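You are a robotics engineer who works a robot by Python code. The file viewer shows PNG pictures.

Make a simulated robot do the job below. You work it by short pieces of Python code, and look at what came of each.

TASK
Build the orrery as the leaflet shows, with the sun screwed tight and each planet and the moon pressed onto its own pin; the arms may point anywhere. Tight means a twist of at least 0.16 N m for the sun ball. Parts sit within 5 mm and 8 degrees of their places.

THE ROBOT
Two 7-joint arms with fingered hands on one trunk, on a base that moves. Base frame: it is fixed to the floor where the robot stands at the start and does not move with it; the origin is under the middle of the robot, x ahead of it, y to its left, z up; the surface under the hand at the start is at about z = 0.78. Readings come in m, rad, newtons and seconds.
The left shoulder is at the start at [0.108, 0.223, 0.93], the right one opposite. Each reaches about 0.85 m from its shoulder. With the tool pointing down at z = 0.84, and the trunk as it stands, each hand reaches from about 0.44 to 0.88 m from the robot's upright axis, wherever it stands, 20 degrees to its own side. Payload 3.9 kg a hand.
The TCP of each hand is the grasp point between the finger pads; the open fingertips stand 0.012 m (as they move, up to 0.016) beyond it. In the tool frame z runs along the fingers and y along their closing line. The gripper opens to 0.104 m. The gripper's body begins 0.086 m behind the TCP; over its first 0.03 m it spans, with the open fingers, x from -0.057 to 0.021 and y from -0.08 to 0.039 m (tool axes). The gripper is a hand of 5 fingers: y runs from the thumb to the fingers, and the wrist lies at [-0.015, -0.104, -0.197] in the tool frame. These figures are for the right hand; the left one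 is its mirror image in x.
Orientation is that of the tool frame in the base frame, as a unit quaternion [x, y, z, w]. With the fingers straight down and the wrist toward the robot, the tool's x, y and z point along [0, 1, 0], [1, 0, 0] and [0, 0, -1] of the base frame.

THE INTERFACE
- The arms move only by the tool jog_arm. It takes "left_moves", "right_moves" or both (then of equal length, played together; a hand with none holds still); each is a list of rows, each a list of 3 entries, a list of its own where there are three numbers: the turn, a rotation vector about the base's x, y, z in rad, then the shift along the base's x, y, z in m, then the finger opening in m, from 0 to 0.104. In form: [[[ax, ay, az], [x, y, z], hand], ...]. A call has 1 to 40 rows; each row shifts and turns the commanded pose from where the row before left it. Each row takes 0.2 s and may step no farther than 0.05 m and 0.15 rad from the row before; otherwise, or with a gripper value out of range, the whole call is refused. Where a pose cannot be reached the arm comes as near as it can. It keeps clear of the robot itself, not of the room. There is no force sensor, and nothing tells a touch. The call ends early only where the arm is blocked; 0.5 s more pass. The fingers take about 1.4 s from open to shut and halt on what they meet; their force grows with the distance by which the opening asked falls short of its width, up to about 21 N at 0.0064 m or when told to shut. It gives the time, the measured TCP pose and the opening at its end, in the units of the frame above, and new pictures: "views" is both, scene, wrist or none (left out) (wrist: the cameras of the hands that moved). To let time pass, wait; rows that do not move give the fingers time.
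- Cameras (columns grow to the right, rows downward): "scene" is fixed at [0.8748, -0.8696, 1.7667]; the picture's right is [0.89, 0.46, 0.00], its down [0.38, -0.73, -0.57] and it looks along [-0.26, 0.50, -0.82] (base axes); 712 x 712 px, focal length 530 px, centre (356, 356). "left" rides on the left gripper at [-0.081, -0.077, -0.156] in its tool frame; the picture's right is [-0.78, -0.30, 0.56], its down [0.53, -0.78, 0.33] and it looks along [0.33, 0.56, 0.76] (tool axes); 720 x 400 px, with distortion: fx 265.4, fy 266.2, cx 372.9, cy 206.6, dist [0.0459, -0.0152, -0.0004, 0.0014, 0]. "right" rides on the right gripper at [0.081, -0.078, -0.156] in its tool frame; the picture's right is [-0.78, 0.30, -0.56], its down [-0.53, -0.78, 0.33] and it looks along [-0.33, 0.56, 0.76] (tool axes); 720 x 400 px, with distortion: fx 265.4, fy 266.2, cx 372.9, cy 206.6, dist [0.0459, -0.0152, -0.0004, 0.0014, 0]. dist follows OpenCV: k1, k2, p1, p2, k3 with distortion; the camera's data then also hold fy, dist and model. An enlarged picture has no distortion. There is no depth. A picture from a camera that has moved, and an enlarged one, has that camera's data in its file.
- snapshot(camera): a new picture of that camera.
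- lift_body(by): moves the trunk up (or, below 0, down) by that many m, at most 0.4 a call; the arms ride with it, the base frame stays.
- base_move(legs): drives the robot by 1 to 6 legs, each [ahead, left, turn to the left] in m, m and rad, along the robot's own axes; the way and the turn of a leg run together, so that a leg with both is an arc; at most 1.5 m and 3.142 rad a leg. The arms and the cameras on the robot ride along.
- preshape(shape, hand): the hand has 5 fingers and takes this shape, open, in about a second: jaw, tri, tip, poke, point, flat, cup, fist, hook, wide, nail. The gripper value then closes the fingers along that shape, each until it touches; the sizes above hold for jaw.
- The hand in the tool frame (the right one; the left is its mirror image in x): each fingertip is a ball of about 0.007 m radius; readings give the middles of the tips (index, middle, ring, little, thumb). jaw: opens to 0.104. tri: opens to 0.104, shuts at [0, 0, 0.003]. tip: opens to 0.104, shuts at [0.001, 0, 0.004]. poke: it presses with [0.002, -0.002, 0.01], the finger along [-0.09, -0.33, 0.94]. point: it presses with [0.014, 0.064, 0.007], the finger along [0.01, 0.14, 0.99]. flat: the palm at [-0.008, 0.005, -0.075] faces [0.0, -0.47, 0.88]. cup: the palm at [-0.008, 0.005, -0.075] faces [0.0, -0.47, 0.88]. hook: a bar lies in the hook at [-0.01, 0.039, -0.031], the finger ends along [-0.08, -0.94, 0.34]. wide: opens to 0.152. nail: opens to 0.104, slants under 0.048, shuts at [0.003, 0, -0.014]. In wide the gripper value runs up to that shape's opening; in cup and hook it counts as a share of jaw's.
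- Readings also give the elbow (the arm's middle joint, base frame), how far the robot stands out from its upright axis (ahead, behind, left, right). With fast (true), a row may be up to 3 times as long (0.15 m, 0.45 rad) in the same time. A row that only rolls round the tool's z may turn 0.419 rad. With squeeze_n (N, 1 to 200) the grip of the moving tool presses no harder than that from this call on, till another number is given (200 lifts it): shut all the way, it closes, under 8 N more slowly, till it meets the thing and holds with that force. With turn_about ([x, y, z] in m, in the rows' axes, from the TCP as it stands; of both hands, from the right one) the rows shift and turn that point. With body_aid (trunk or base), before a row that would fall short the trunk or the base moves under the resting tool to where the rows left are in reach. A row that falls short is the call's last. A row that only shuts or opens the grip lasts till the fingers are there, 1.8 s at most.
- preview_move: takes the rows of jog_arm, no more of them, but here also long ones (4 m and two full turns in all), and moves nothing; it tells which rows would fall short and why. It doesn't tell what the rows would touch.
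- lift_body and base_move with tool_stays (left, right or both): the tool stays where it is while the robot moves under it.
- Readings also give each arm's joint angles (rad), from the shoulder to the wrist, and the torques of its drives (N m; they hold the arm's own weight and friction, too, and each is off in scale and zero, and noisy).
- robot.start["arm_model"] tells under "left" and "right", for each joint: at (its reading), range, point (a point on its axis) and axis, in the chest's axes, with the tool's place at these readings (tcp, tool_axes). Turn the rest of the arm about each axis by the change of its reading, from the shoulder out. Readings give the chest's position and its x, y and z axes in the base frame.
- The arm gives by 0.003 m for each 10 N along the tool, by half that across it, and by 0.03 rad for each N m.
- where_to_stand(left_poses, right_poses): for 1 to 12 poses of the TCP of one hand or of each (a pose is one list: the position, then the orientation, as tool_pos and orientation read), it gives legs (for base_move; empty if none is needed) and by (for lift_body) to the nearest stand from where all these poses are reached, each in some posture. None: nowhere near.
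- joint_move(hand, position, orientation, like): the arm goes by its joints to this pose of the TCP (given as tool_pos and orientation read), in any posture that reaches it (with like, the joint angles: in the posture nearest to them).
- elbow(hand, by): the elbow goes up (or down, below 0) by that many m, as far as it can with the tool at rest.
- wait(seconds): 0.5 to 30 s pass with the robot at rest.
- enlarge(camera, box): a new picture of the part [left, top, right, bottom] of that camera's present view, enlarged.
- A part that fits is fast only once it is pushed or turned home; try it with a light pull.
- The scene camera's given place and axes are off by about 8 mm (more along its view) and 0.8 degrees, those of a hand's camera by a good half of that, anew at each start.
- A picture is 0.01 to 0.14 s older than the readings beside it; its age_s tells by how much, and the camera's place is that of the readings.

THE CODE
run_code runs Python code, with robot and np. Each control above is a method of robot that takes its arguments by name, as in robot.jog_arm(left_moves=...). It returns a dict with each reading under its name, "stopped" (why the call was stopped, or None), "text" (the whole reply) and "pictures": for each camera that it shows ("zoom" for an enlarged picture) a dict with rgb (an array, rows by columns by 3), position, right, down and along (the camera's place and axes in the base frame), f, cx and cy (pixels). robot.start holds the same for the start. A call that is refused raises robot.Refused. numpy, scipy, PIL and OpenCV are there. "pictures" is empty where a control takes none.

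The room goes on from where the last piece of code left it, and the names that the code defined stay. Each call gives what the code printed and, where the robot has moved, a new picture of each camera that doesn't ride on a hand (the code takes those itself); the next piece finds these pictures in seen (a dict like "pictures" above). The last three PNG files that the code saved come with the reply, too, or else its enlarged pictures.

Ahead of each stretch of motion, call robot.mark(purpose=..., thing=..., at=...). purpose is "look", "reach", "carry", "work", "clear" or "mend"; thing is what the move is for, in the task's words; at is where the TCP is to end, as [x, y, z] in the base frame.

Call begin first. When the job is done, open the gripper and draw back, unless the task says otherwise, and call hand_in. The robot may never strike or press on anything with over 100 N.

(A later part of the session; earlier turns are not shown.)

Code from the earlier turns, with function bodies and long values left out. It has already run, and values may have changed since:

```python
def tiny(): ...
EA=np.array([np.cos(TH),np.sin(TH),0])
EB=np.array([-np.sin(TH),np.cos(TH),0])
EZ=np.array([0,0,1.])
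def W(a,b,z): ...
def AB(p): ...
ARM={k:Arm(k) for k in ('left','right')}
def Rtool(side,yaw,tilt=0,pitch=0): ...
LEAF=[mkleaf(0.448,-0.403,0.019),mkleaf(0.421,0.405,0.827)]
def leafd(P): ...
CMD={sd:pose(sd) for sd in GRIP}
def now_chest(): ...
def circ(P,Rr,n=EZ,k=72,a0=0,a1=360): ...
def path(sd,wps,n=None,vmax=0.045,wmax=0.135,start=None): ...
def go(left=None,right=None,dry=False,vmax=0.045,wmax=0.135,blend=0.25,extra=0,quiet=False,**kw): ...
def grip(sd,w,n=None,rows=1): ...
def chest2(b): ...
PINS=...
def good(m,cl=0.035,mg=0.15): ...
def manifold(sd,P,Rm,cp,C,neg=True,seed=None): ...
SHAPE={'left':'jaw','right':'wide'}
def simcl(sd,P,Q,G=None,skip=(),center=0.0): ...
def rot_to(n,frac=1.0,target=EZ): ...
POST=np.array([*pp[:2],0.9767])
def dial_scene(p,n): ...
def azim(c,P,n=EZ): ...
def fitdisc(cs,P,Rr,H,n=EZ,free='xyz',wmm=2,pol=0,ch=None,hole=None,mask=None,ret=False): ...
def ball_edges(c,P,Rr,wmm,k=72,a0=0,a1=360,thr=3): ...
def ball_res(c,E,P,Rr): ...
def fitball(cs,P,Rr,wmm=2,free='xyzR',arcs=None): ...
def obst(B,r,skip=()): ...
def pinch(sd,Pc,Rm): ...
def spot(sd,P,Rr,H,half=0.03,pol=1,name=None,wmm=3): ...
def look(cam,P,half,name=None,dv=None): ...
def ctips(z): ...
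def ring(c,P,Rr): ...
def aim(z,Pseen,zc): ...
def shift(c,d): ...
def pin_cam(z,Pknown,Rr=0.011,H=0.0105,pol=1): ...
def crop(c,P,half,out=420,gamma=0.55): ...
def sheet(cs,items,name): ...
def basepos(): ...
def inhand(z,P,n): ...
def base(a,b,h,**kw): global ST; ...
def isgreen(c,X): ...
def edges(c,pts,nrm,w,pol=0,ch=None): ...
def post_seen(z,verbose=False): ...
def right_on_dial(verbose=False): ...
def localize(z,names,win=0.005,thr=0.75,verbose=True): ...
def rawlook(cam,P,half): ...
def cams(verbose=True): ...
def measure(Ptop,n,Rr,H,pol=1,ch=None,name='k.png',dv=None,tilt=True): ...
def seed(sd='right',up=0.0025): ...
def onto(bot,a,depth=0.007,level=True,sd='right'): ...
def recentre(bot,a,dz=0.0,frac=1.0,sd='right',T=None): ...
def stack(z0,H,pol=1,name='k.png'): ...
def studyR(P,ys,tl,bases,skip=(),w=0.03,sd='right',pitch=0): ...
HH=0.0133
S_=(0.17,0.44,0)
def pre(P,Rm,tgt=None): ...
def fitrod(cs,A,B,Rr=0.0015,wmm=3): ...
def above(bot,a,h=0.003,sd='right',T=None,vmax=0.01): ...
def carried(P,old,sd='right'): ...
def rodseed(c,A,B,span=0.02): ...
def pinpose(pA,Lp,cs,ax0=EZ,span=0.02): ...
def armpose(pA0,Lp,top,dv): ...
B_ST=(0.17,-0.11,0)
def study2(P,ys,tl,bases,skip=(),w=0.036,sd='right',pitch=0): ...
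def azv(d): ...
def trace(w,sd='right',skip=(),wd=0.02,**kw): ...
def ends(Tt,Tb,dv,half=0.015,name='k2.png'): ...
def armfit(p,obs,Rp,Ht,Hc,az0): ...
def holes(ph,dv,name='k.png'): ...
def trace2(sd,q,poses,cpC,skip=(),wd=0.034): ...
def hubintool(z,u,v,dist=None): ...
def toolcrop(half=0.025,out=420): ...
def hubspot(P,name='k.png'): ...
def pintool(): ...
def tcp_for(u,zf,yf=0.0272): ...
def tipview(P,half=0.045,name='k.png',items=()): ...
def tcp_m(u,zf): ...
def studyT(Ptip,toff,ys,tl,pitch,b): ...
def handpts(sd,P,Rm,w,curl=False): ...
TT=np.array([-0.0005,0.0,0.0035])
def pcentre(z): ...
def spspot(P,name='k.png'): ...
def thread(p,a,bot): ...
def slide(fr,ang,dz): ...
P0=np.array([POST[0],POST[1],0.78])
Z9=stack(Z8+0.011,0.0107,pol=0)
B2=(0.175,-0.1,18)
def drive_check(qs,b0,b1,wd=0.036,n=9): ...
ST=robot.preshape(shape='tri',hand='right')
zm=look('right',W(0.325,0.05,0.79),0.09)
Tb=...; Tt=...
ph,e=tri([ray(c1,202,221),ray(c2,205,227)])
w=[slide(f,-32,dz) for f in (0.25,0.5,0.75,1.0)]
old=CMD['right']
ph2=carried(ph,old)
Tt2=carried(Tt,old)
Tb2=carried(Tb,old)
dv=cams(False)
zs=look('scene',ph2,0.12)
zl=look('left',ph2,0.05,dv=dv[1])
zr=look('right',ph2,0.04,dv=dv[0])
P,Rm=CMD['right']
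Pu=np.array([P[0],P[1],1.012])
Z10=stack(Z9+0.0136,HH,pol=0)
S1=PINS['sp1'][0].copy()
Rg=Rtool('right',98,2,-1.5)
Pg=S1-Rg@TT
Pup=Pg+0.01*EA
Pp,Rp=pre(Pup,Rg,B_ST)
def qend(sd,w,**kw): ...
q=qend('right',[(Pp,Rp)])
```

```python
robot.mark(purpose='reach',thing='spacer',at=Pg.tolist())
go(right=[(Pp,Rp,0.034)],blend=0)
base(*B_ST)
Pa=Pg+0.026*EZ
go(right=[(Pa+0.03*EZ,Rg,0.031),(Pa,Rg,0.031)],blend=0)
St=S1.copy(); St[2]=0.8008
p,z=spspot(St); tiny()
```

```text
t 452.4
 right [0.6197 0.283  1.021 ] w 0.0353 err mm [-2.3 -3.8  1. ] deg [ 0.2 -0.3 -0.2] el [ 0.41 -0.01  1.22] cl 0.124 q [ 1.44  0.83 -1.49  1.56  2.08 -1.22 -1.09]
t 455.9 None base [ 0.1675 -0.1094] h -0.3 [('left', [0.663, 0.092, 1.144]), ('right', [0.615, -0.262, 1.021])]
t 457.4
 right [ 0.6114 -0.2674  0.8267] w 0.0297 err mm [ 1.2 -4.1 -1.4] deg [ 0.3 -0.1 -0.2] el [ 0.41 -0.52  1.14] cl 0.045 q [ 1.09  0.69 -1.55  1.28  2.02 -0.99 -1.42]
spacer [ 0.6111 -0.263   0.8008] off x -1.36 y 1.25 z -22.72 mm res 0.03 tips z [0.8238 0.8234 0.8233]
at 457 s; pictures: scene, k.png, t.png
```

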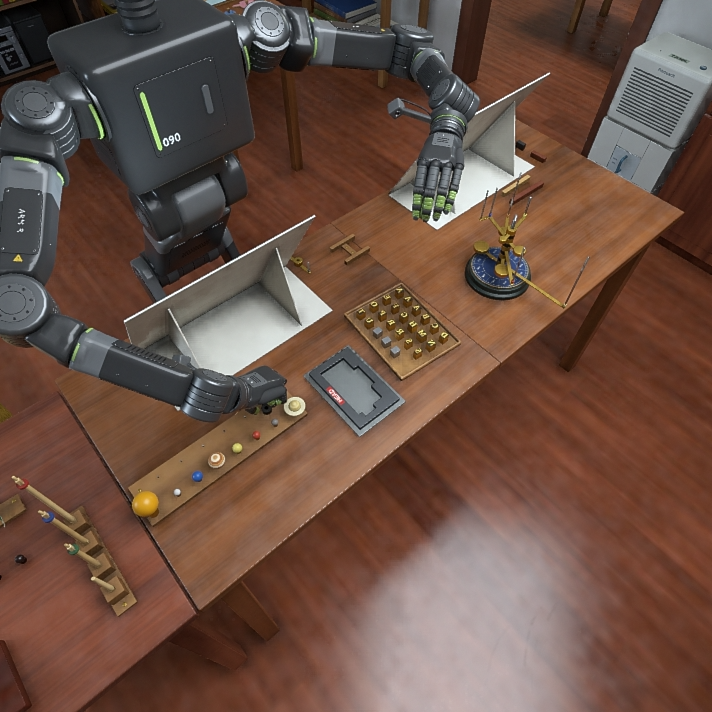

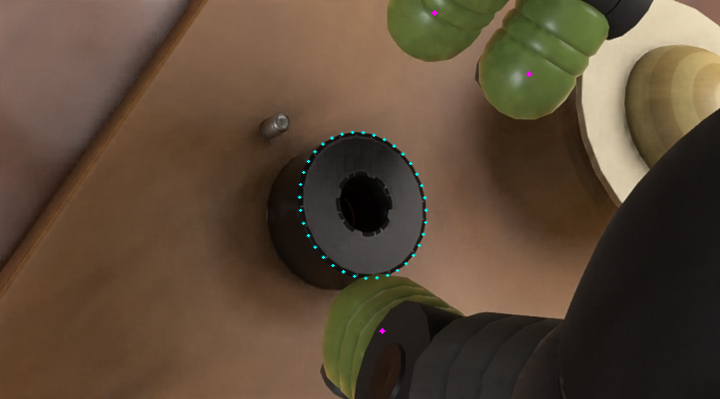

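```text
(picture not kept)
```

```python
Pn=aim(z,p,0.7992); Pn[:2]=CMD['right'][0][:2]+0.75*(Pn-CMD['right'][0])[:2]
go(right=[(Pn+0.012*EZ,Rg,0.031),(Pn,Rg,0.031)],vmax=0.01,blend=0)
p,z=spspot(p); tiny()
```

```text
t 458.6
 right [ 0.6119 -0.2652  0.8034] w 0.0298 err mm [ 0.8 -2.9  0.2] deg [ 0.2 -0.  -0.2] el [ 0.41 -0.51  1.12] cl 0.032 q [ 1.04  0.65 -1.54  1.21  2.02 -0.98 -1.47]
spacer [ 0.6106 -0.2631  0.8008] off x -0.41 y 0.54 z 1.60 mm res 0.08 tips z [0.7994 0.7991 0.799 ]
at 459 s; pictures: scene, k.png, t.png
```

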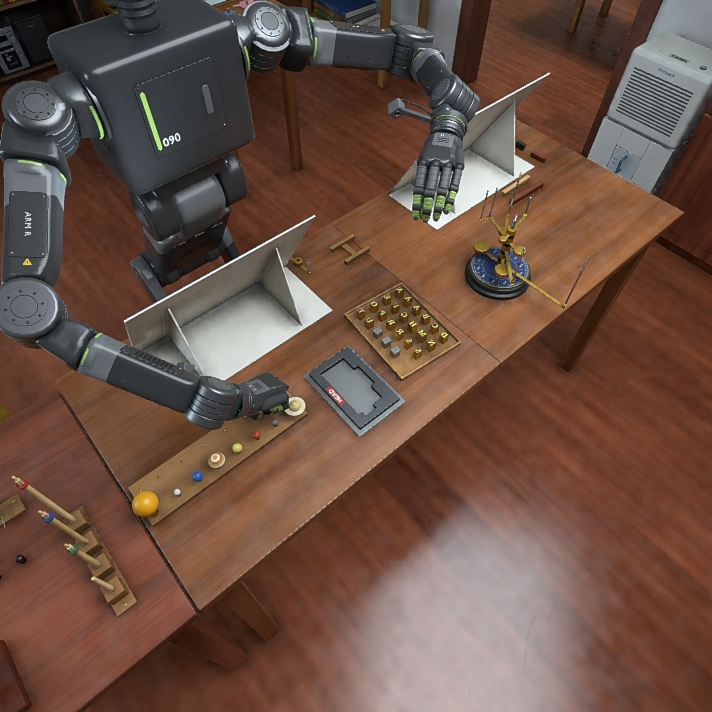

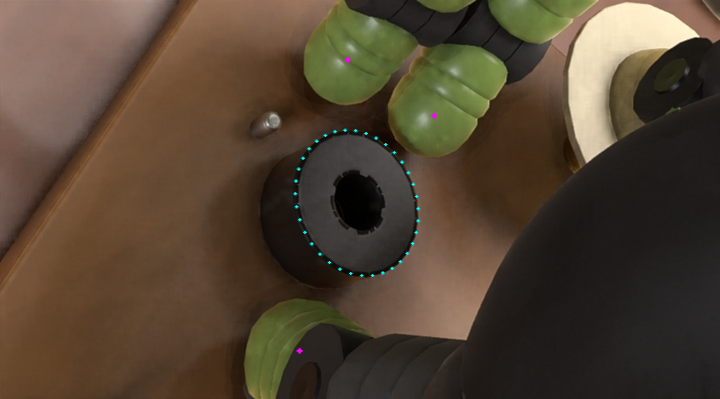

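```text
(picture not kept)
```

```python
grip('right',0.0,7)
p,z=spspot(p,'k0.png'); t_=ctips(z); sep=np.linalg.norm((t_[0]+t_[1])/2-t_[4]); print('sep',sep)
if sep<0.0315:
    robot.mark(purpose='carry',thing='spacer',at=(POST+0.02*EZ).tolist())
    del PINS['sp1']
    p0=p.copy(); T0=z['tool'][0].copy(); P=CMD['right'][0]
    go(right=[(P+0.006*EZ,Rg,0.0),(P+0.024*EZ,Rg,0.0)],vmax=0.008,blend=0)
    z=look('right',p0+0.024*EZ,0.03); p,z=spspot(p0+(z['tool'][0]-T0))
tiny()
```

```text
t 460.1
 right [ 0.6117 -0.2652  0.8033] w 0.0152 err mm [ 0.6 -2.9  0.1] deg [ 0.3 -0.1 -0.2] el [ 0.41 -0.51  1.12] cl 0.032 q [ 1.04  0.65 -1.54  1.21  2.02 -0.98 -1.47]
spacer [ 0.611  -0.2635  0.8008] off x -0.92 y -0.08 z 1.62 mm res 0.06 tips z [0.8    0.7982 0.7996]
sep 0.029131683782438716
t 461.2
 right [ 0.6125 -0.2647  0.8263] w 0.0160 err mm [ 1.4 -2.4 -0.9] deg [ 0.3 -0.1 -0.2] el [ 0.41 -0.52  1.14] cl 0.043 q [ 1.08  0.69 -1.53  1.27  2.   -1.   -1.41]
spacer [ 0.6113 -0.2635  0.8254] off x -1.02 y -0.10 z 1.62 mm res 0.02 tips z [0.8238 0.8232 0.8242]
at 461 s; pictures: scene, k0.png, k.png, t.png
```

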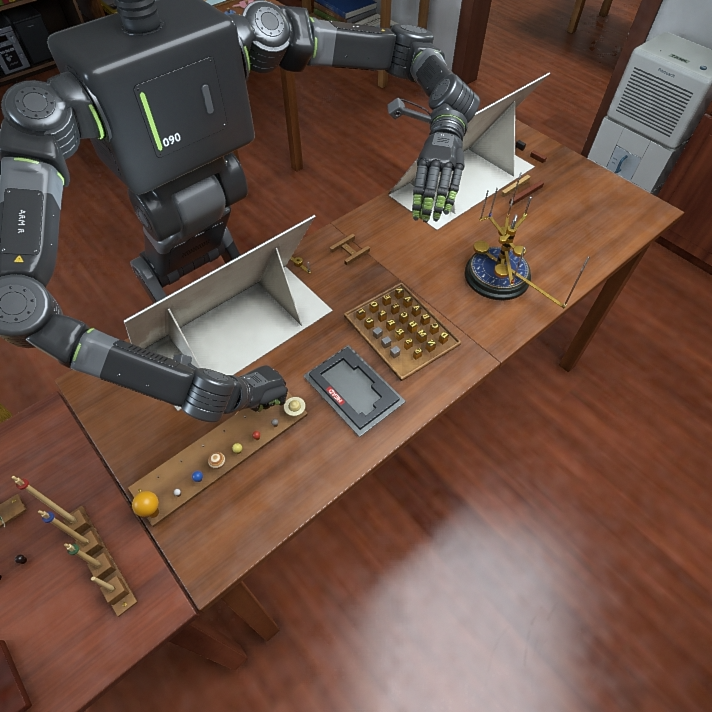

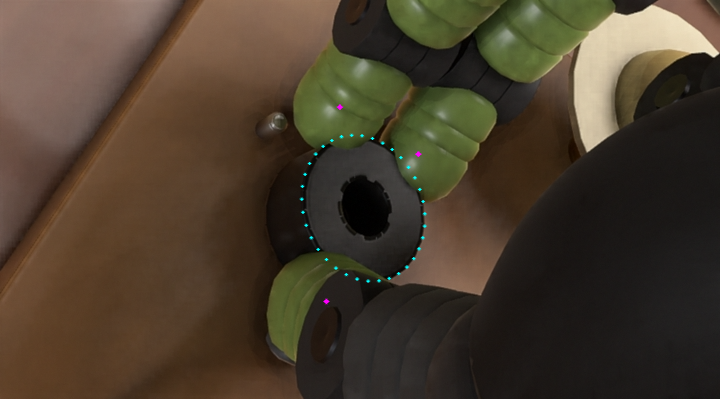

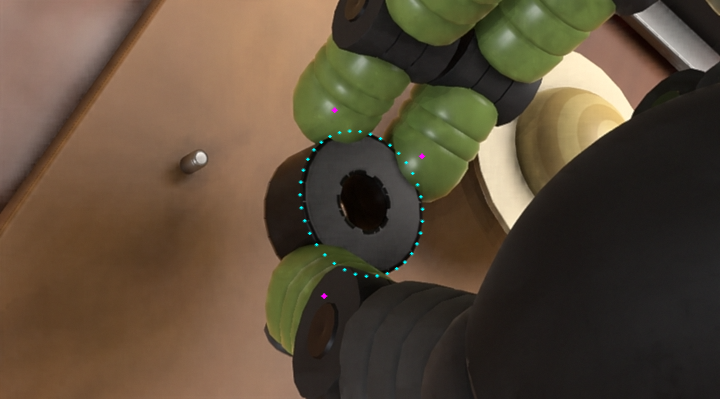

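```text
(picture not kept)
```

```python
old=CMD['right']; off=old[1].T@(p-old[0])
Rn=Rtool('right',42,2,-1.5); Pt=POST+(0.0107+0.03)*EZ-Rn@off
Pp,Rp=pre(Pt,Rn,S_)
w=[(old[0]+0.02*EA+0.08*EZ,Rtool('right',90,2,-1.5),0.0),(Pp,Rp,0.0)]
P_,Q_=path('right',w,vmax=0.04)[1:]; print(simcl('right',P_,Q_))
go(right=w,vmax=0.04,blend=0)
base(*S_)
pc=CMD['right'][0]+CMD['right'][1]@off
p,a,bot=measure(pc,EZ,0.011,0.0107,pol=1,dv=cams()); tiny()
```

```text
ok True armcl 0.058 hand 0.038 ring@0 margin 0.80 end q [ 1.57  0.6  -1.72  1.71  1.26 -0.8   0.53] sw 7
t 463.5
 right [ 0.6743 -0.1528  1.0197] w 0.0152 err mm [-1.1 -2.9  0.4] deg [-0.1 -0.2  0. ] el [ 0.46 -0.5   1.26] cl 0.148 q [ 1.58  0.61 -1.72  1.73  1.26 -0.8   0.53]
t 467.5 None base [0.1711 0.4472] h -0.6 [('left', [0.668, 0.642, 1.145]), ('right', [0.679, 0.399, 1.018])]
  right: 4 marks res 0.01 mm dv [ 0.3  0.1  0.   0.1 -0.5 -0.1]
  left: 6 marks res 0.01 mm dv [-0.5  0.  -0.1  0.1  0.6 -0.9]
top [0.6788 0.3999 1.0172] axis [ 0.0268 -0.0112  0.9996] bottom-post mm [ 1.14 -1.22 29.82] res 0.053 61
at 467 s; pictures: scene, k.png, t.png
```

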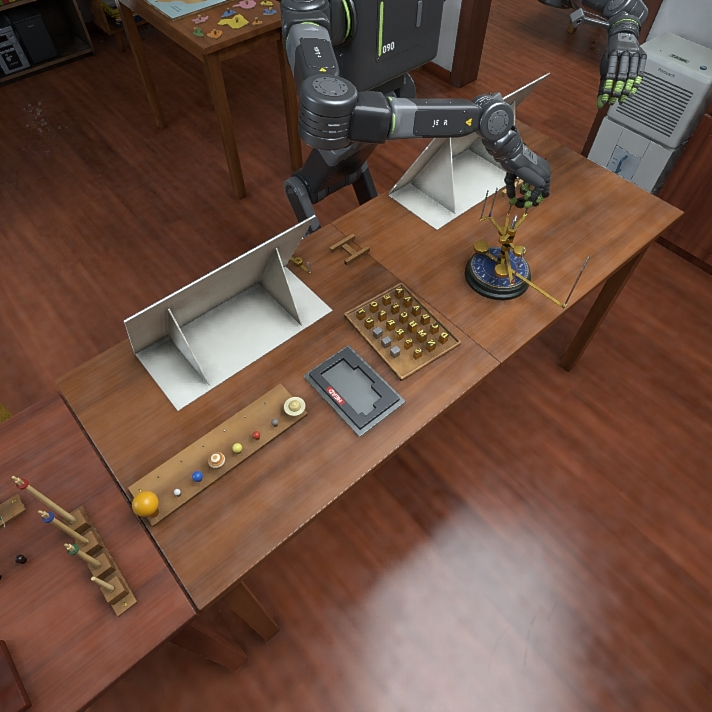

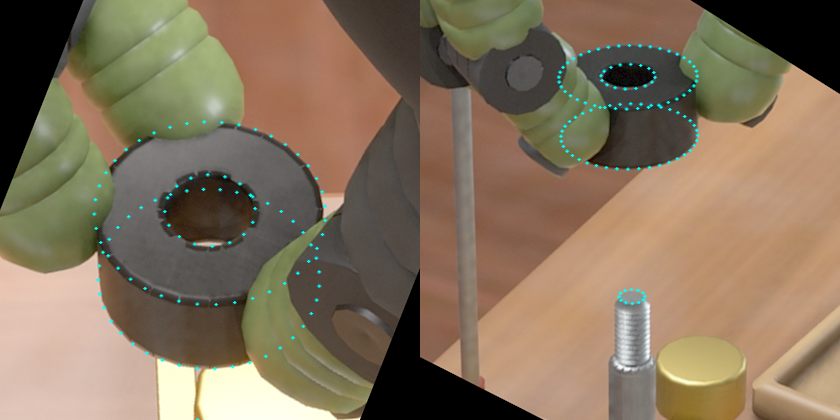

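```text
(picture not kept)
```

```python
p,a,bot=thread(p,a,bot); tiny()
```

```text
t 468.5
 right [0.6786 0.3986 0.9926] w 0.0148 err mm [ 1.3 -1.8  1.5] deg [-0.   0.  -0.2] el [0.46 0.05 1.24] cl 0.145 q [ 1.53  0.61 -1.74  1.74  1.14 -0.78  0.59]
top [0.677  0.4002 0.9898] axis [-0.0061  0.0138  0.9999] bottom-post mm [-0.3  -1.14  2.37] res 0.045 71
t 469.5
 right [0.6786 0.4007 0.9811] w 0.0148 err mm [ 1.1 -0.6  0.9] deg [-0.1  0.2 -0.2] el [0.46 0.05 1.24] cl 0.138 q [ 1.51  0.6  -1.74  1.72  1.13 -0.76  0.59]
top [0.6775 0.4019 0.9795] axis [-0.0044  0.0045  1.    ] bottom-post mm [ 0.18  0.7  -7.92] res 0.054 69
t 470.9
 right [0.6772 0.4005 0.9648] w 0.0139 err mm [-0.2 -0.2  1.6] deg [-0.1  0.2 -0.2] el [0.46 0.05 1.23] cl 0.129 q [ 1.48  0.6  -1.75  1.71  1.09 -0.74  0.6 ]
top [0.6774 0.4015 0.9629] axis [0.0214 0.0208 0.9996] bottom-post mm [ -0.21   0.11 -24.5 ] res 0.094 59
at 471 s; pictures: scene, k1.png, k.png, t.png
```

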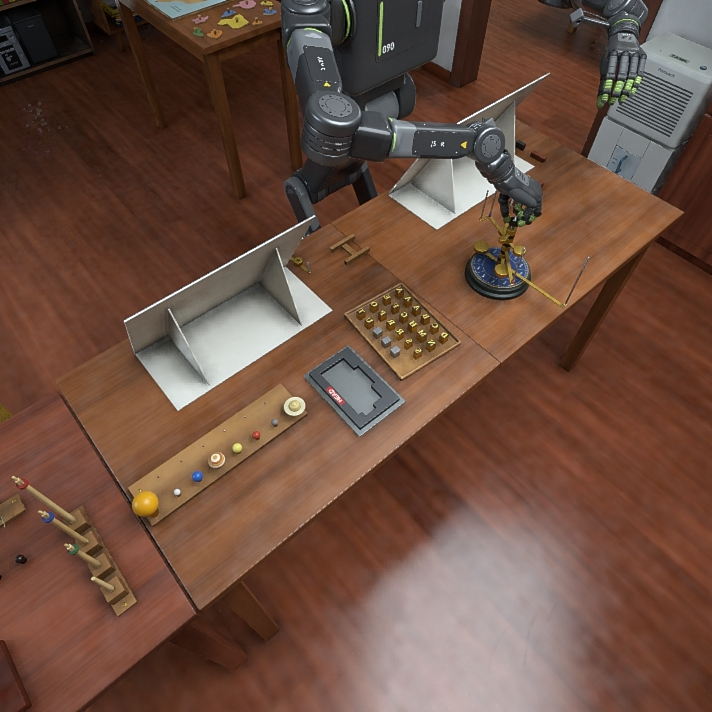

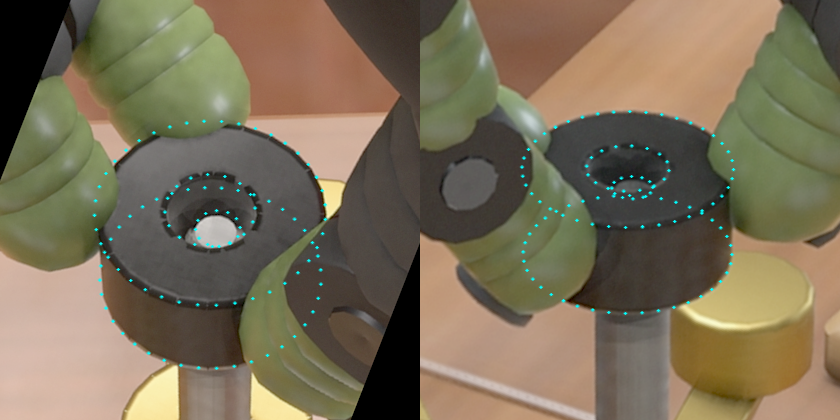

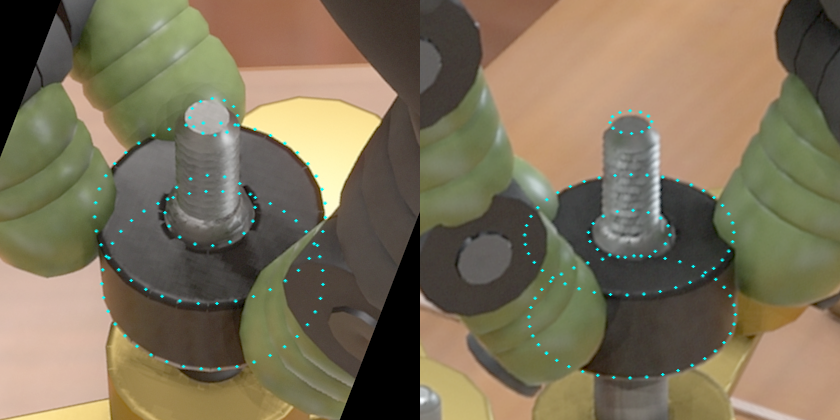

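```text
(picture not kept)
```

```python
P,Rm=CMD['right']; dz=bot[2]-Z10-0.0002
print(dz,obst(*handpts('right',P-dz*EZ,Rm,0.032,True),('post','stand')))
go(right=[(P-0.5*dz*EZ,Rm,0.0),(P-dz*EZ,Rm,0.0)],vmax=0.007,blend=0)
Pu=np.array([P[0],P[1],1.012]); robot.mark(purpose='clear',thing='spacer',at=Pu.tolist())
grip('right',0.032)
go(right=[(P-dz*EZ+0.03*EZ,Rm,0.034),(Pu,Rm,0.036)],vmax=0.03,blend=0)
Z11=stack(Z10+0.011,0.0107,pol=0); tiny()
```

```text
0.01362333303871841 (0.02040920967566809, 'Vcw')
t 471.6
 right [0.6773 0.3998 0.9519] w 0.0139 err mm [-0.1 -0.9  2.3] deg [-0.   0.2 -0.1] el [0.46 0.06 1.22] cl 0.122 q [ 1.45  0.59 -1.75  1.7   1.07 -0.72  0.6 ]
t 473.3
 right [0.6779 0.3997 0.9507] w 0.0311 err mm [ 0.5 -1.   1.1] deg [-0.2  0.4 -0.2] el [0.46 0.06 1.22] cl 0.122 q [ 1.45  0.59 -1.75  1.7   1.07 -0.72  0.6 ]
t 474.3
 right [0.6774 0.3986 1.0113] w 0.0347 err mm [ 0.  -2.1 -0.7] deg [-0.   0.3 -0.1] el [0.46 0.05 1.25] cl 0.154 q [ 1.57  0.61 -1.72  1.75  1.2  -0.8   0.57]
top z 0.9499 (expected 0.9494) lateral 0.12 mm res 0.10
at 474 s; pictures: scene, k.png, t.png
```

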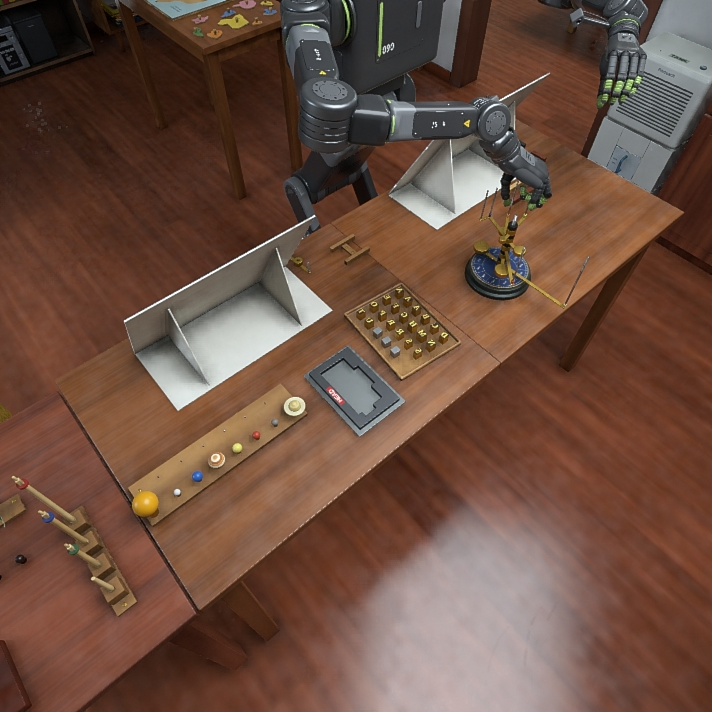

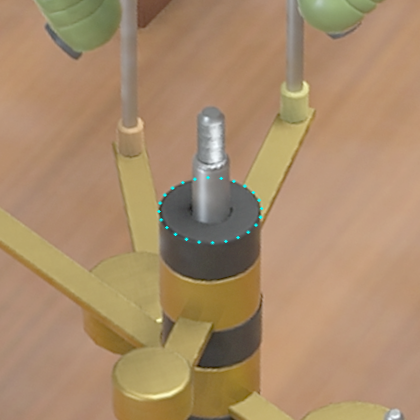

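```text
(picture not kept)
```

```python
print([[np.round(AB(x),4).tolist() if np.size(x)==3 else x for x in l] for l in LEAF])
MH=W(0.3127,0.0516,0.7897)
for sd in ('right',):
  for yw in list(range(-150,-30,10))+list(range(30,150,10)):
    Rm=Rtool(sd,yw,2,-1.5); Pq=MH-Rm@TT; B_,r_=handpts(sd,Pq,Rm,0.030,True); d=leafd(B_)-r_
    print(sd,yw,'%.3f @%d'%(d.min(),d.argmin()),AB(B_[d.argmin()]).round(3))
```

```text
[[[0.296, -0.403, 0.78], [-0.0, 1.0, 0.0], [0.5018, 0.0, 0.865], 0.42200000000000004, np.float64(0.30289932320822377)], [[0.269, 0.405, 0.78], [-0.0, 1.0, 0.0], [0.5018, 0.0, 0.865], 0.42199999999999993, np.float64(0.30289932320822377)]]
right -150 0.001 @38 [0.429 0.027 0.958]
right -140 0.006 @1 [0.298 0.029 0.798]
right -130 0.002 @1 [0.302 0.027 0.798]
right -120 -0.002 @2 [0.305 0.023 0.806]
right -110 -0.005 @2 [0.31  0.022 0.806]
right -100 -0.005 @3 [0.315 0.018 0.818]
right -90 -0.006 @3 [0.321 0.019 0.818]
right -80 -0.007 @4 [0.327 0.017 0.83 ]
right -70 -0.006 @10 [0.315 0.018 0.818]
right -60 -0.007 @11 [0.323 0.015 0.83 ]
right -50 -0.005 @11 [0.329 0.017 0.83 ]
right -40 -0.002 @12 [0.33  0.025 0.849]
right 30 -0.009 @33 [0.343 0.024 0.887]
right 40 -0.009 @33 [0.347 0.03  0.887]
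right 50 -0.005 @33 [0.351 0.036 0.887]
right 60 0.001 @34 [0.335 0.012 0.896]
right 70 -0.004 @34 [0.342 0.017 0.896]
right 80 -0.009 @34 [0.347 0.022 0.896]
right 90 -0.009 @34 [0.352 0.029 0.896]
right 100 -0.011 @35 [0.361 0.006 0.916]
right 110 -0.018 @35 [0.368 0.015 0.916]
right 120 -0.022 @37 [ 0.386 -0.032  0.987]
right 130 -0.034 @37 [ 0.399 -0.018  0.987]
right 140 -0.043 @37 [ 0.41  -0.002  0.987]
at 474 s; pictures: none, as the robot has not moved
```

```python
TIPS=np.array([[0.0083,0.0135,0.0037],[-0.0095,0.0135,0.0037],[0,-0.015,0.0033]])
for yw in (50,55,60,65):
  for tl,pc_ in ((2,-1.5),(-3,-1.5),(-5,-1.5),(-5,-4),(-7,-3)):
    Rm=Rtool('right',yw,tl,pc_); Pq=MH+0.0008*EZ-Rm@TT; B_,r_=handpts('right',Pq,Rm,0.030,True); d=leafd(B_)-r_
    print(yw,tl,pc_,'%.3f @%d'%(d.min(),d.argmin()),((Pq+TIPS@Rm.T)[:,2]).round(4))
Rg=Rtool('right',58,-5,-3); Pg=MH+0.0008*EZ-Rg@TT
for b in (S_,(0.17,0.3,0),(0.1,0.44,0),(0.05,0.3,0),(0.1,0.35,-15)):
    cp,C=chest2(b)
    for neg in (True,False):
        m=[x for x in manifold('right',Pg,Rg,cp,C,neg,np.array(ST['right_joint angles'])) if x[2]>0.1]
        print(b,neg,good(m,0.02,0.12),[ (int(x[0]),round(x[1],3),x[3].round(1).tolist()) for x in m[::max(1,len(m)//3)]])
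print(ST['text'])
```

```text
50 2 -1.5 -0.004 @33 [0.791  0.7903 0.7903]
50 -3 -1.5 -0.003 @21 [0.7902 0.7911 0.7903]
50 -5 -1.5 -0.001 @20 [0.7899 0.7914 0.7903]
50 -5 -4 -0.003 @20 [0.7905 0.792  0.7896]
50 -7 -3 -0.002 @20 [0.7899 0.7921 0.7899]
55 2 -1.5 -0.002 @21 [0.791  0.7903 0.7903]
55 -3 -1.5 -0.002 @21 [0.7902 0.7911 0.7903]
55 -5 -1.5 -0.000 @21 [0.7899 0.7914 0.7903]
55 -5 -4 -0.001 @21 [0.7905 0.792  0.7896]
55 -7 -3 0.001 @20 [0.7899 0.7921 0.7899]
60 2 -1.5 0.001 @33 [0.791  0.7903 0.7903]
60 -3 -1.5 0.000 @21 [0.7902 0.7911 0.7903]
60 -5 -1.5 0.002 @21 [0.7899 0.7914 0.7903]
60 -5 -4 -0.001 @21 [0.7905 0.792  0.7896]
60 -7 -3 0.002 @21 [0.7899 0.7921 0.7899]
65 2 -1.5 -0.001 @34 [0.791  0.7903 0.7903]
65 -3 -1.5 0.003 @25 [0.7902 0.7911 0.7903]
65 -5 -1.5 0.004 @25 [0.7899 0.7914 0.7903]
65 -5 -4 0.001 @21 [0.7905 0.792  0.7896]
65 -7 -3 0.004 @25 [0.7899 0.7921 0.7899]
(0.17, 0.44, 0) True - [(-135, np.float64(-0.002), [-0.4, -0.0, 1.0, 2.0, 1.0, -1.9, -1.8]), (-114, np.float64(-0.002), [-0.6, 0.2, 0.8, 2.0, 1.2, -1.6, -1.7]), (-88, np.float64(-0.002), [-0.8, 0.4, 0.6, 2.0, 1.4, -1.2, -1.6])]
(0.17, 0.44, 0) False - [(-10, np.float64(-0.002), [1.3, 1.7, -2.5, 2.0, 0.1, 0.3, 0.4]), (-2, np.float64(-0.002), [0.5, 1.7, -1.8, 2.0, 0.6, 0.3, -0.0]), (3, np.float64(-0.002), [-0.3, 1.7, -1.1, 2.0, 0.8, 0.4, -0.2])]
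(0.17, 0.3, 0) True - [(-57, np.float64(-0.002), [-1.0, 0.7, 0.1, 2.3, 1.1, -0.7, -1.0]), (-14, np.float64(-0.002), [-0.8, 1.3, -0.4, 2.3, 0.0, -0.2, 0.4]), (-1, np.float64(-0.002), [0.0, 1.5, -1.3, 2.3, -0.6, -0.3, 1.1]), (7, np.float64(-0.002), [1.1, 1.4, -2.5, 2.3, -0.9, -0.4, 1.5])]
(0.17, 0.3, 0) False - [(-125, np.float64(-0.002), [-0.6, -0.3, 0.7, 2.3, -2.3, 1.6, 1.5]), (-52, np.float64(-0.002), [-1.0, 0.8, 0.1, 2.3, -2.1, 0.6, 2.2]), (-2, np.float64(-0.002), [-0.1, 1.5, -1.2, 2.3, 2.5, 0.3, -2.0])]
(0.1, 0.44, 0) True - [(-129, np.float64(-0.002), [-0.2, 0.0, 0.9, 1.9, 0.9, -1.9, -1.7]), (-96, np.float64(-0.002), [-0.5, 0.3, 0.6, 1.9, 1.2, -1.5, -1.5]), (-57, np.float64(-0.002), [-0.8, 0.8, 0.4, 1.9, 1.6, -0.9, -1.4]), (-24, np.float64(-0.002), [-1.0, 1.2, 0.2, 1.9, 2.1, -0.4, -1.6])]
(0.1, 0.44, 0) False - [(-2, np.float64(-0.002), [1.4, 1.6, -2.5, 1.9, -0.1, 0.3, 0.8]), (0, np.float64(-0.002), [0.5, 1.6, -1.6, 1.9, 0.0, 0.3, 0.6]), (2, np.float64(-0.002), [-0.4, 1.6, -0.7, 1.9, 0.2, 0.3, 0.5])]
(0.05, 0.3, 0) True - [(-116, np.float64(-0.002), [-0.2, -0.2, 0.6, 2.1, 0.7, -1.7, -1.5]), (-25, np.float64(-0.002), [-0.3, 1.1, -0.4, 2.1, 1.0, -0.5, -0.5]), (0, np.float64(-0.002), [0.6, 1.3, -1.6, 2.1, 0.5, -0.2, 0.3]), (15, np.float64(-0.002), [1.3, 1.2, -2.4, 2.1, -0.5, -0.2, 1.4])]
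(0.05, 0.3, 0) False - [(0, np.float64(-0.002), [0.6, 1.3, -1.5, 2.1, -2.6, 0.2, -2.9]), (0, np.float64(-0.002), [0.6, 1.3, -1.6, 2.1, -2.7, 0.2, -2.9]), (0, np.float64(-0.002), [0.6, 1.3, -1.6, 2.1, -2.7, 0.2, -2.9]), (1, np.float64(-0.002), [0.7, 1.3, -1.6, 2.1, -2.7, 0.2, -2.8]), (1, np.float64(-0.002), [0.7, 1.3, -1.6, 2.1, -2.7, 0.2, -2.8])]
(0.1, 0.35, -15) True - [(-118, np.float64(-0.002), [-0.1, -0.2, 0.6, 2.0, 0.6, -1.9, -1.7]), (-15, np.float64(-0.002), [0.1, 1.2, -0.9, 2.0, 1.4, -0.5, -0.9]), (17, np.float64(-0.002), [1.4, 1.2, -2.4, 2.0, 1.2, -0.0, -0.5])]
(0.1, 0.35, -15) False - [(-119, np.float64(-0.002), [-0.1, -0.2, 0.6, 2.0, -2.5, 1.9, 1.4]), (-42, np.float64(-0.002), [-0.3, 0.8, -0.2, 2.0, -1.9, 0.9, 2.1]), (-1, np.float64(-0.002), [0.7, 1.3, -1.5, 2.0, -1.7, 0.3, 2.3])]
clock: 474.3
left_tool_pos: [0.8603, 0.3445, 1.1445]
left_orientation: [0.94, 0.104, 0.035, 0.323]
left_width: 0.0453
left_shape: jaw
left_fingertips: [[-0.0052, 0.0301, 0.0033], [0.0116, 0.0286, 0.0045], [0.0277, 0.0299, 0.0003], [0.0423, 0.0322, -0.0121], [0.0, -0.0301, 0.0028]]
left_joint angles: [0.915, 1.173, -0.808, 1.866, 2.068, -0.6, -0.702]
left_joint torques: [10.82, 5.55, 7.09, 1.11, 0.5, 0.82, 0.09]
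left_elbow: [0.6442, 0.7809, 1.1817]
right_tool_pos: [0.7774, 0.1158, 1.0113]
right_orientation: [0.576, 0.817, 0.019, 0.005]
right_width: 0.0347
right_shape: tri
right_fingertips: [[0.0089, 0.0252, 0.0038], [-0.0097, 0.0247, 0.0038], [-0.0249, -0.007, -0.0554], [-0.0357, -0.0076, -0.0617], [0.0001, -0.0255, 0.0035]]
right_joint angles: [1.569, 0.613, -1.723, 1.751, 1.199, -0.805, 0.571]
right_joint torques: [14.68, -0.45, 7.62, 0.5, -0.03, 0.52, 0.04]
right_elbow: [0.4443, -0.1258, 1.2534]
right joints allow a turn about the tool's z of: [2.793, -2.793]
trunk travel left (down, up): [-0.371, 0.021]
robot x, y, heading: [0.3262, 0.3506, -0.394]
stands out: [0.563, 0.319, 0.596, 0.462]
chest position: [0.3021, 0.3618, 1.2559]
chest axes: [[0.924, -0.3824, -0.0038], [0.3824, 0.924, -0.001], [0.0039, -0.0005, 1.0]]
at 474 s; pictures: none, as the robot has not moved
```

```python
SHAPE['right']='tip'
for yw in (25,33,40,50,60,75,90):
  s=''
  for tl in (-10,-15,-20,-25,-30):
    Rm=Rtool('right',yw,tl,0); Pq=pinch('right',MH,Rm); B_,r_=handpts('right',Pq,Rm,0.032,True); d=leafd(B_)-r_
    s+=' | t%d %.3f@%d'%(tl,d.min(),d.argmin())
  print(yw,s)
for yw,tl in ((35,-20),(60,-20),(80,-25)):
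  Rg=Rtool('right',yw,tl,0); Pg=pinch('right',MH,Rg)
  for b in (S_,(0.1,0.44,0),(0.05,0.35,0)):
    cp,C=chest2(b)
    for neg in (True,False):
        m=[x for x in manifold('right',Pg,Rg,cp,C,neg,np.array(ST['right_joint angles'])) if x[2]>0.1]
        print(yw,tl,b,neg,good(m,0.01,0.12),[ (int(x[0]),x[3].round(1).tolist()) for x in m[::max(1,len(m)//3)]])
SHAPE['right']='tri'
```

```text
25  | t-10 0.001@18 | t-15 0.006@18 | t-20 0.011@18 | t-25 0.016@18 | t-30 0.017@22
33  | t-10 -0.002@18 | t-15 0.004@18 | t-20 0.010@18 | t-25 0.014@22 | t-30 0.014@22
40  | t-10 -0.002@18 | t-15 0.004@18 | t-20 0.009@18 | t-25 0.011@22 | t-30 0.011@22
50  | t-10 0.002@18 | t-15 0.005@18 | t-20 0.007@22 | t-25 0.007@22 | t-30 0.007@22
60  | t-10 0.005@22 | t-15 0.005@22 | t-20 0.005@22 | t-25 0.005@22 | t-30 0.005@22
75  | t-10 -0.000@23 | t-15 0.001@23 | t-20 0.001@23 | t-25 0.002@23 | t-30 0.002@23
90  | t-10 -0.003@24 | t-15 -0.003@23 | t-20 -0.003@23 | t-25 -0.003@23 | t-30 -0.003@23
35 -20 (0.17, 0.44, 0) True [[-2, 3]] [(-2, [0.9, 1.6, -2.4, 2.2, -1.1, -0.7, 1.7]), (0, [0.3, 1.6, -1.8, 2.2, -1.1, -0.7, 1.7]), (0, [-0.4, 1.6, -1.1, 2.2, -1.1, -0.8, 1.7])]
35 -20 (0.17, 0.44, 0) False [[-143, -94]] [(-143, [-0.5, -0.3, 1.0, 2.2, -2.2, 1.4, 1.4]), (-123, [-0.7, -0.1, 0.8, 2.2, -2.1, 1.1, 1.6]), (-102, [-0.9, 0.1, 0.6, 2.2, -2.1, 0.8, 1.8])]
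35 -20 (0.1, 0.44, 0) True [[-3, 0]] [(-3, [-1.0, 1.5, -0.2, 2.1, -0.8, -0.5, 1.5]), (0, [-0.3, 1.6, -1.0, 2.1, -0.8, -0.6, 1.5]), (0, [0.4, 1.6, -1.7, 2.1, -0.8, -0.6, 1.5])]
35 -20 (0.1, 0.44, 0) False [[0, 0]] [(0, [2.6, 1.6, 2.4, 2.1, 2.3, 0.6, -1.6]), (0, [2.7, 1.6, 2.4, 2.1, 2.3, 0.6, -1.6]), (0, [2.7, 1.6, 2.3, 2.1, 2.3, 0.6, -1.6]), (0, [2.8, 1.6, 2.2, 2.1, 2.3, 0.6, -1.6])]
35 -20 (0.05, 0.35, 0) True [[-103, 15]] [(-103, [-0.5, -0.1, 0.4, 2.2, 0.5, -1.1, -1.1]), (-35, [-0.6, 1.0, -0.3, 2.2, 0.0, -0.7, 0.3]), (-3, [0.2, 1.3, -1.3, 2.2, -0.3, -0.8, 1.0]), (15, [1.2, 1.2, -2.4, 2.2, -0.5, -0.9, 1.4])]
35 -20 (0.05, 0.35, 0) False [[-118, -71]] [(-122, [-0.4, -0.3, 0.6, 2.2, -2.6, 1.2, 1.7]), (-102, [-0.5, -0.0, 0.4, 2.2, -2.6, 1.1, 2.0]), (-82, [-0.6, 0.3, 0.2, 2.2, -2.7, 0.9, 2.4])]
60 -20 (0.17, 0.44, 0) True [[-151, -82], [-7, 10]] [(-155, [-0.2, -0.2, 1.2, 2.1, 0.9, -1.9, -2.2]), (-90, [-1.0, 0.4, 0.6, 2.1, 1.4, -1.0, -1.8]), (0, [0.1, 1.7, -1.6, 2.1, -1.7, -0.5, 2.0]), (11, [-1.0, 1.8, -0.5, 2.1, -1.6, -0.6, 2.0])]
60 -20 (0.17, 0.44, 0) False [[-7, 10]] [(-7, [1.1, 1.7, -2.4, 2.1, 1.4, 0.3, -1.1]), (-1, [0.4, 1.7, -1.8, 2.1, 1.5, 0.4, -1.1]), (2, [-0.3, 1.7, -1.2, 2.1, 1.5, 0.5, -1.1]), (9, [-0.9, 1.7, -0.6, 2.1, 1.6, 0.6, -1.1])]
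60 -20 (0.1, 0.44, 0) True [[-148, -44], [-2, 8]] [(-148, [-0.1, -0.2, 1.1, 2.0, 0.7, -1.9, -2.1]), (-70, [-0.8, 0.6, 0.4, 2.0, 1.4, -0.8, -1.5]), (0, [0.4, 1.6, -1.6, 2.0, -1.6, -0.2, 2.1]), (8, [-1.0, 1.7, -0.3, 2.0, -1.5, -0.4, 2.1])]
60 -20 (0.1, 0.44, 0) False [[-2, 8]] [(-2, [1.2, 1.6, -2.4, 2.0, 1.5, 0.2, -1.1]), (0, [0.5, 1.6, -1.7, 2.0, 1.5, 0.2, -1.1]), (1, [-0.2, 1.6, -1.0, 2.0, 1.5, 0.3, -1.1]), (7, [-0.9, 1.7, -0.4, 2.0, 1.6, 0.4, -1.1])]
60 -20 (0.05, 0.35, 0) True [[-89, 10]] [(-89, [-0.5, 0.2, 0.4, 2.1, 0.9, -1.2, -1.4]), (-20, [-0.5, 1.2, -0.4, 2.1, 0.5, -0.3, -0.2]), (-2, [0.3, 1.4, -1.4, 2.1, -0.3, -0.3, 0.7]), (11, [1.3, 1.3, -2.5, 2.1, -0.7, -0.4, 1.3])]
60 -20 (0.05, 0.35, 0) False [[1, 10], [126, 129]] [(1, [0.6, 1.4, -1.7, 2.1, 2.8, 0.3, -2.3]), (3, [0.8, 1.4, -1.9, 2.1, 2.7, 0.3, -2.2]), (7, [1.1, 1.4, -2.2, 2.1, 2.6, 0.4, -2.0]), (126, [1.3, -0.2, 2.4, 2.1, 2.6, 1.7, -0.3])]
80 -25 (0.17, 0.44, 0) True [[-139, -77]] [(-139, [-0.4, -0.0, 1.1, 2.0, 1.1, -1.9, -2.3]), (-119, [-0.6, 0.1, 0.9, 2.0, 1.3, -1.6, -2.2]), (-98, [-0.8, 0.3, 0.7, 2.0, 1.5, -1.3, -2.2]), (-77, [-1.0, 0.6, 0.5, 2.0, 1.7, -1.0, -2.2])]
80 -25 (0.17, 0.44, 0) False [[-8, 13]] [(-8, [1.1, 1.7, -2.4, 2.0, 0.5, 0.4, -0.6]), (-1, [0.4, 1.7, -1.8, 2.0, 0.8, 0.4, -0.8]), (2, [-0.3, 1.7, -1.2, 2.0, 0.9, 0.5, -0.9]), (12, [-1.0, 1.8, -0.5, 2.0, 1.1, 0.6, -1.0])]
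80 -25 (0.1, 0.44, 0) True [[-132, -38], [105, 113]] [(-132, [-0.2, -0.0, 1.0, 1.9, 1.0, -1.9, -2.3]), (-95, [-0.6, 0.4, 0.6, 1.9, 1.3, -1.4, -2.0]), (-61, [-0.9, 0.8, 0.4, 1.9, 1.7, -0.9, -2.0]), (113, [1.2, 0.2, 2.4, 1.9, -1.0, -1.8, 2.4])]
80 -25 (0.1, 0.44, 0) False [[-2, 9]] [(-2, [1.3, 1.6, -2.5, 1.9, 0.3, 0.3, -0.2]), (0, [0.5, 1.6, -1.7, 1.9, 0.5, 0.3, -0.3]), (1, [-0.3, 1.6, -0.9, 1.9, 0.6, 0.3, -0.4]), (9, [-1.0, 1.7, -0.3, 1.9, 0.9, 0.4, -0.7])]
80 -25 (0.05, 0.35, 0) True [[-89, 9]] [(-89, [-0.5, 0.3, 0.4, 2.0, 1.1, -1.3, -1.8]), (-6, [-0.0, 1.4, -1.0, 2.0, 1.1, -0.1, -1.0]), (0, [0.5, 1.4, -1.5, 2.0, -0.2, -0.0, 0.4]), (10, [1.3, 1.4, -2.4, 2.0, -1.3, -0.2, 1.6])]
80 -25 (0.05, 0.35, 0) False [[-135, -1]] [(-139, [-0.1, -0.3, 0.9, 2.0, -2.5, 1.9, 0.8]), (-70, [-0.6, 0.5, 0.2, 2.0, -1.9, 1.0, 1.4]), (-11, [-0.3, 1.3, -0.6, 2.0, -1.8, 0.2, 1.9]), (-2, [0.3, 1.4, -1.3, 2.0, -2.6, 0.0, 2.8])]
at 474 s; pictures: none, as the robot has not moved
```

```python
zs=look('scene',W(0.32,0.05,0.79),0.06); zl=look('left',W(0.32,0.05,0.8),0.1); zr=look('right',W(0.32,0.05,0.8),0.1) if False else zm
it=[W(0.3127,0.0516,0.7938),W(0.356,0.054,0.817),W(0.296,0.019,0.78),W(0.296+0.5018*0.05,0.019,0.78+0.865*0.05),W(0.296+0.5018*0.1,0.019,0.78+0.865*0.1)]
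cc=[crop(zs,W(0.32,0.05,0.8),0.06),crop(zl,W(0.32,0.05,0.8),0.07),crop(zm,W(0.32,0.05,0.8),0.06)]
sheet(cc,it,'k.png')
SHAPE['right']='tip'
Rg=Rtool('right',31,-23,0); Pg=pinch('right',MH,Rg); Pa=Pg+0.03*EZ+0.012*EB
w=[(W(0.56,0.27,1.02),Rtool('right',38,-5,0)),(W(0.38,0.16,0.93),Rtool('right',33,-18,0)),(Pa,Rg)]
trace(w,skip=('merc','mhub'),wd=0.036)
SHAPE['right']='tri'; tiny()
```

```text
[0.661 0.378 1.015] True [ 1.58  0.69 -1.73  1.84  1.17 -0.82  0.59] [0.44 0.03 1.26] 0.151@27 0.029 post
[0.633 0.342 1.018] True [ 1.6   0.82 -1.75  1.98  1.13 -0.85  0.62] [ 0.42 -0.    1.26] 0.142@27 0.053 post
[0.604 0.309 1.02 ] True [ 1.61  0.94 -1.76  2.11  1.09 -0.88  0.64] [ 0.39 -0.03  1.26] 0.140@27 0.088 Opin
[0.573 0.28  1.02 ] True [ 1.63  1.06 -1.78  2.23  1.05 -0.91  0.65] [ 0.35 -0.05  1.26] 0.144@27 0.107 Opin
[0.54  0.256 1.018] True [ 1.63  1.18 -1.8   2.37  0.97 -0.95  0.68] [ 0.32 -0.07  1.26] 0.149@27 0.129 Opin
[0.503 0.234 1.007] True [ 1.59  1.31 -1.83  2.5   0.85 -0.98  0.71] [ 0.28 -0.09  1.25] 0.155@27 0.152 Opin
[0.466 0.213 0.99 ] False [ 1.32  1.43 -1.65  2.51  0.8  -0.94  0.6 ] [ 0.24 -0.09  1.24] 0.133@24 0.153 leaf
[0.43  0.193 0.968] False [ 0.97  1.56 -1.48  2.51  0.67 -0.79  0.56] [ 0.2  -0.1   1.25] 0.097@24 0.139 leaf
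[0.398 0.173 0.944] False [ 0.42  1.69 -1.22  2.51  0.18 -0.58  0.86] [ 0.18 -0.1   1.28] 0.075@25 0.123 leaf
[0.371 0.152 0.922] False [-0.39  1.82 -0.79  2.51 -0.59 -0.7   1.52] [ 0.22 -0.09  1.31] 0.068@26 0.105 leaf
[0.348 0.127 0.895] False [-0.4   1.78 -0.95  2.51 -0.76 -0.84  1.55] [ 0.21 -0.1   1.3 ] 0.073@26 0.085 leaf
[0.33  0.1   0.865] True [-0.44  1.74 -1.02  2.48 -0.83 -0.93  1.55] [ 0.2  -0.1   1.29] 0.072@26 0.062 leaf
[0.318 0.078 0.838] True [-0.46  1.69 -1.06  2.37 -0.94 -0.92  1.63] [ 0.2  -0.1   1.27] 0.056@26 0.043 leaf
[0.312 0.065 0.823] True [-0.47  1.66 -1.08  2.3  -0.99 -0.92  1.67] [ 0.19 -0.1   1.26] 0.047@26 0.032 leaf
at 474 s; pictures: k.png, t.png
```

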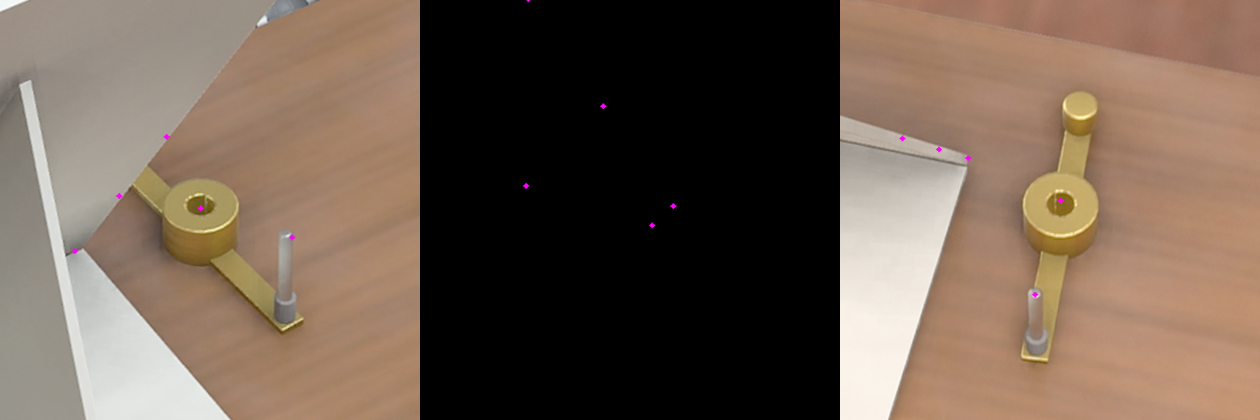

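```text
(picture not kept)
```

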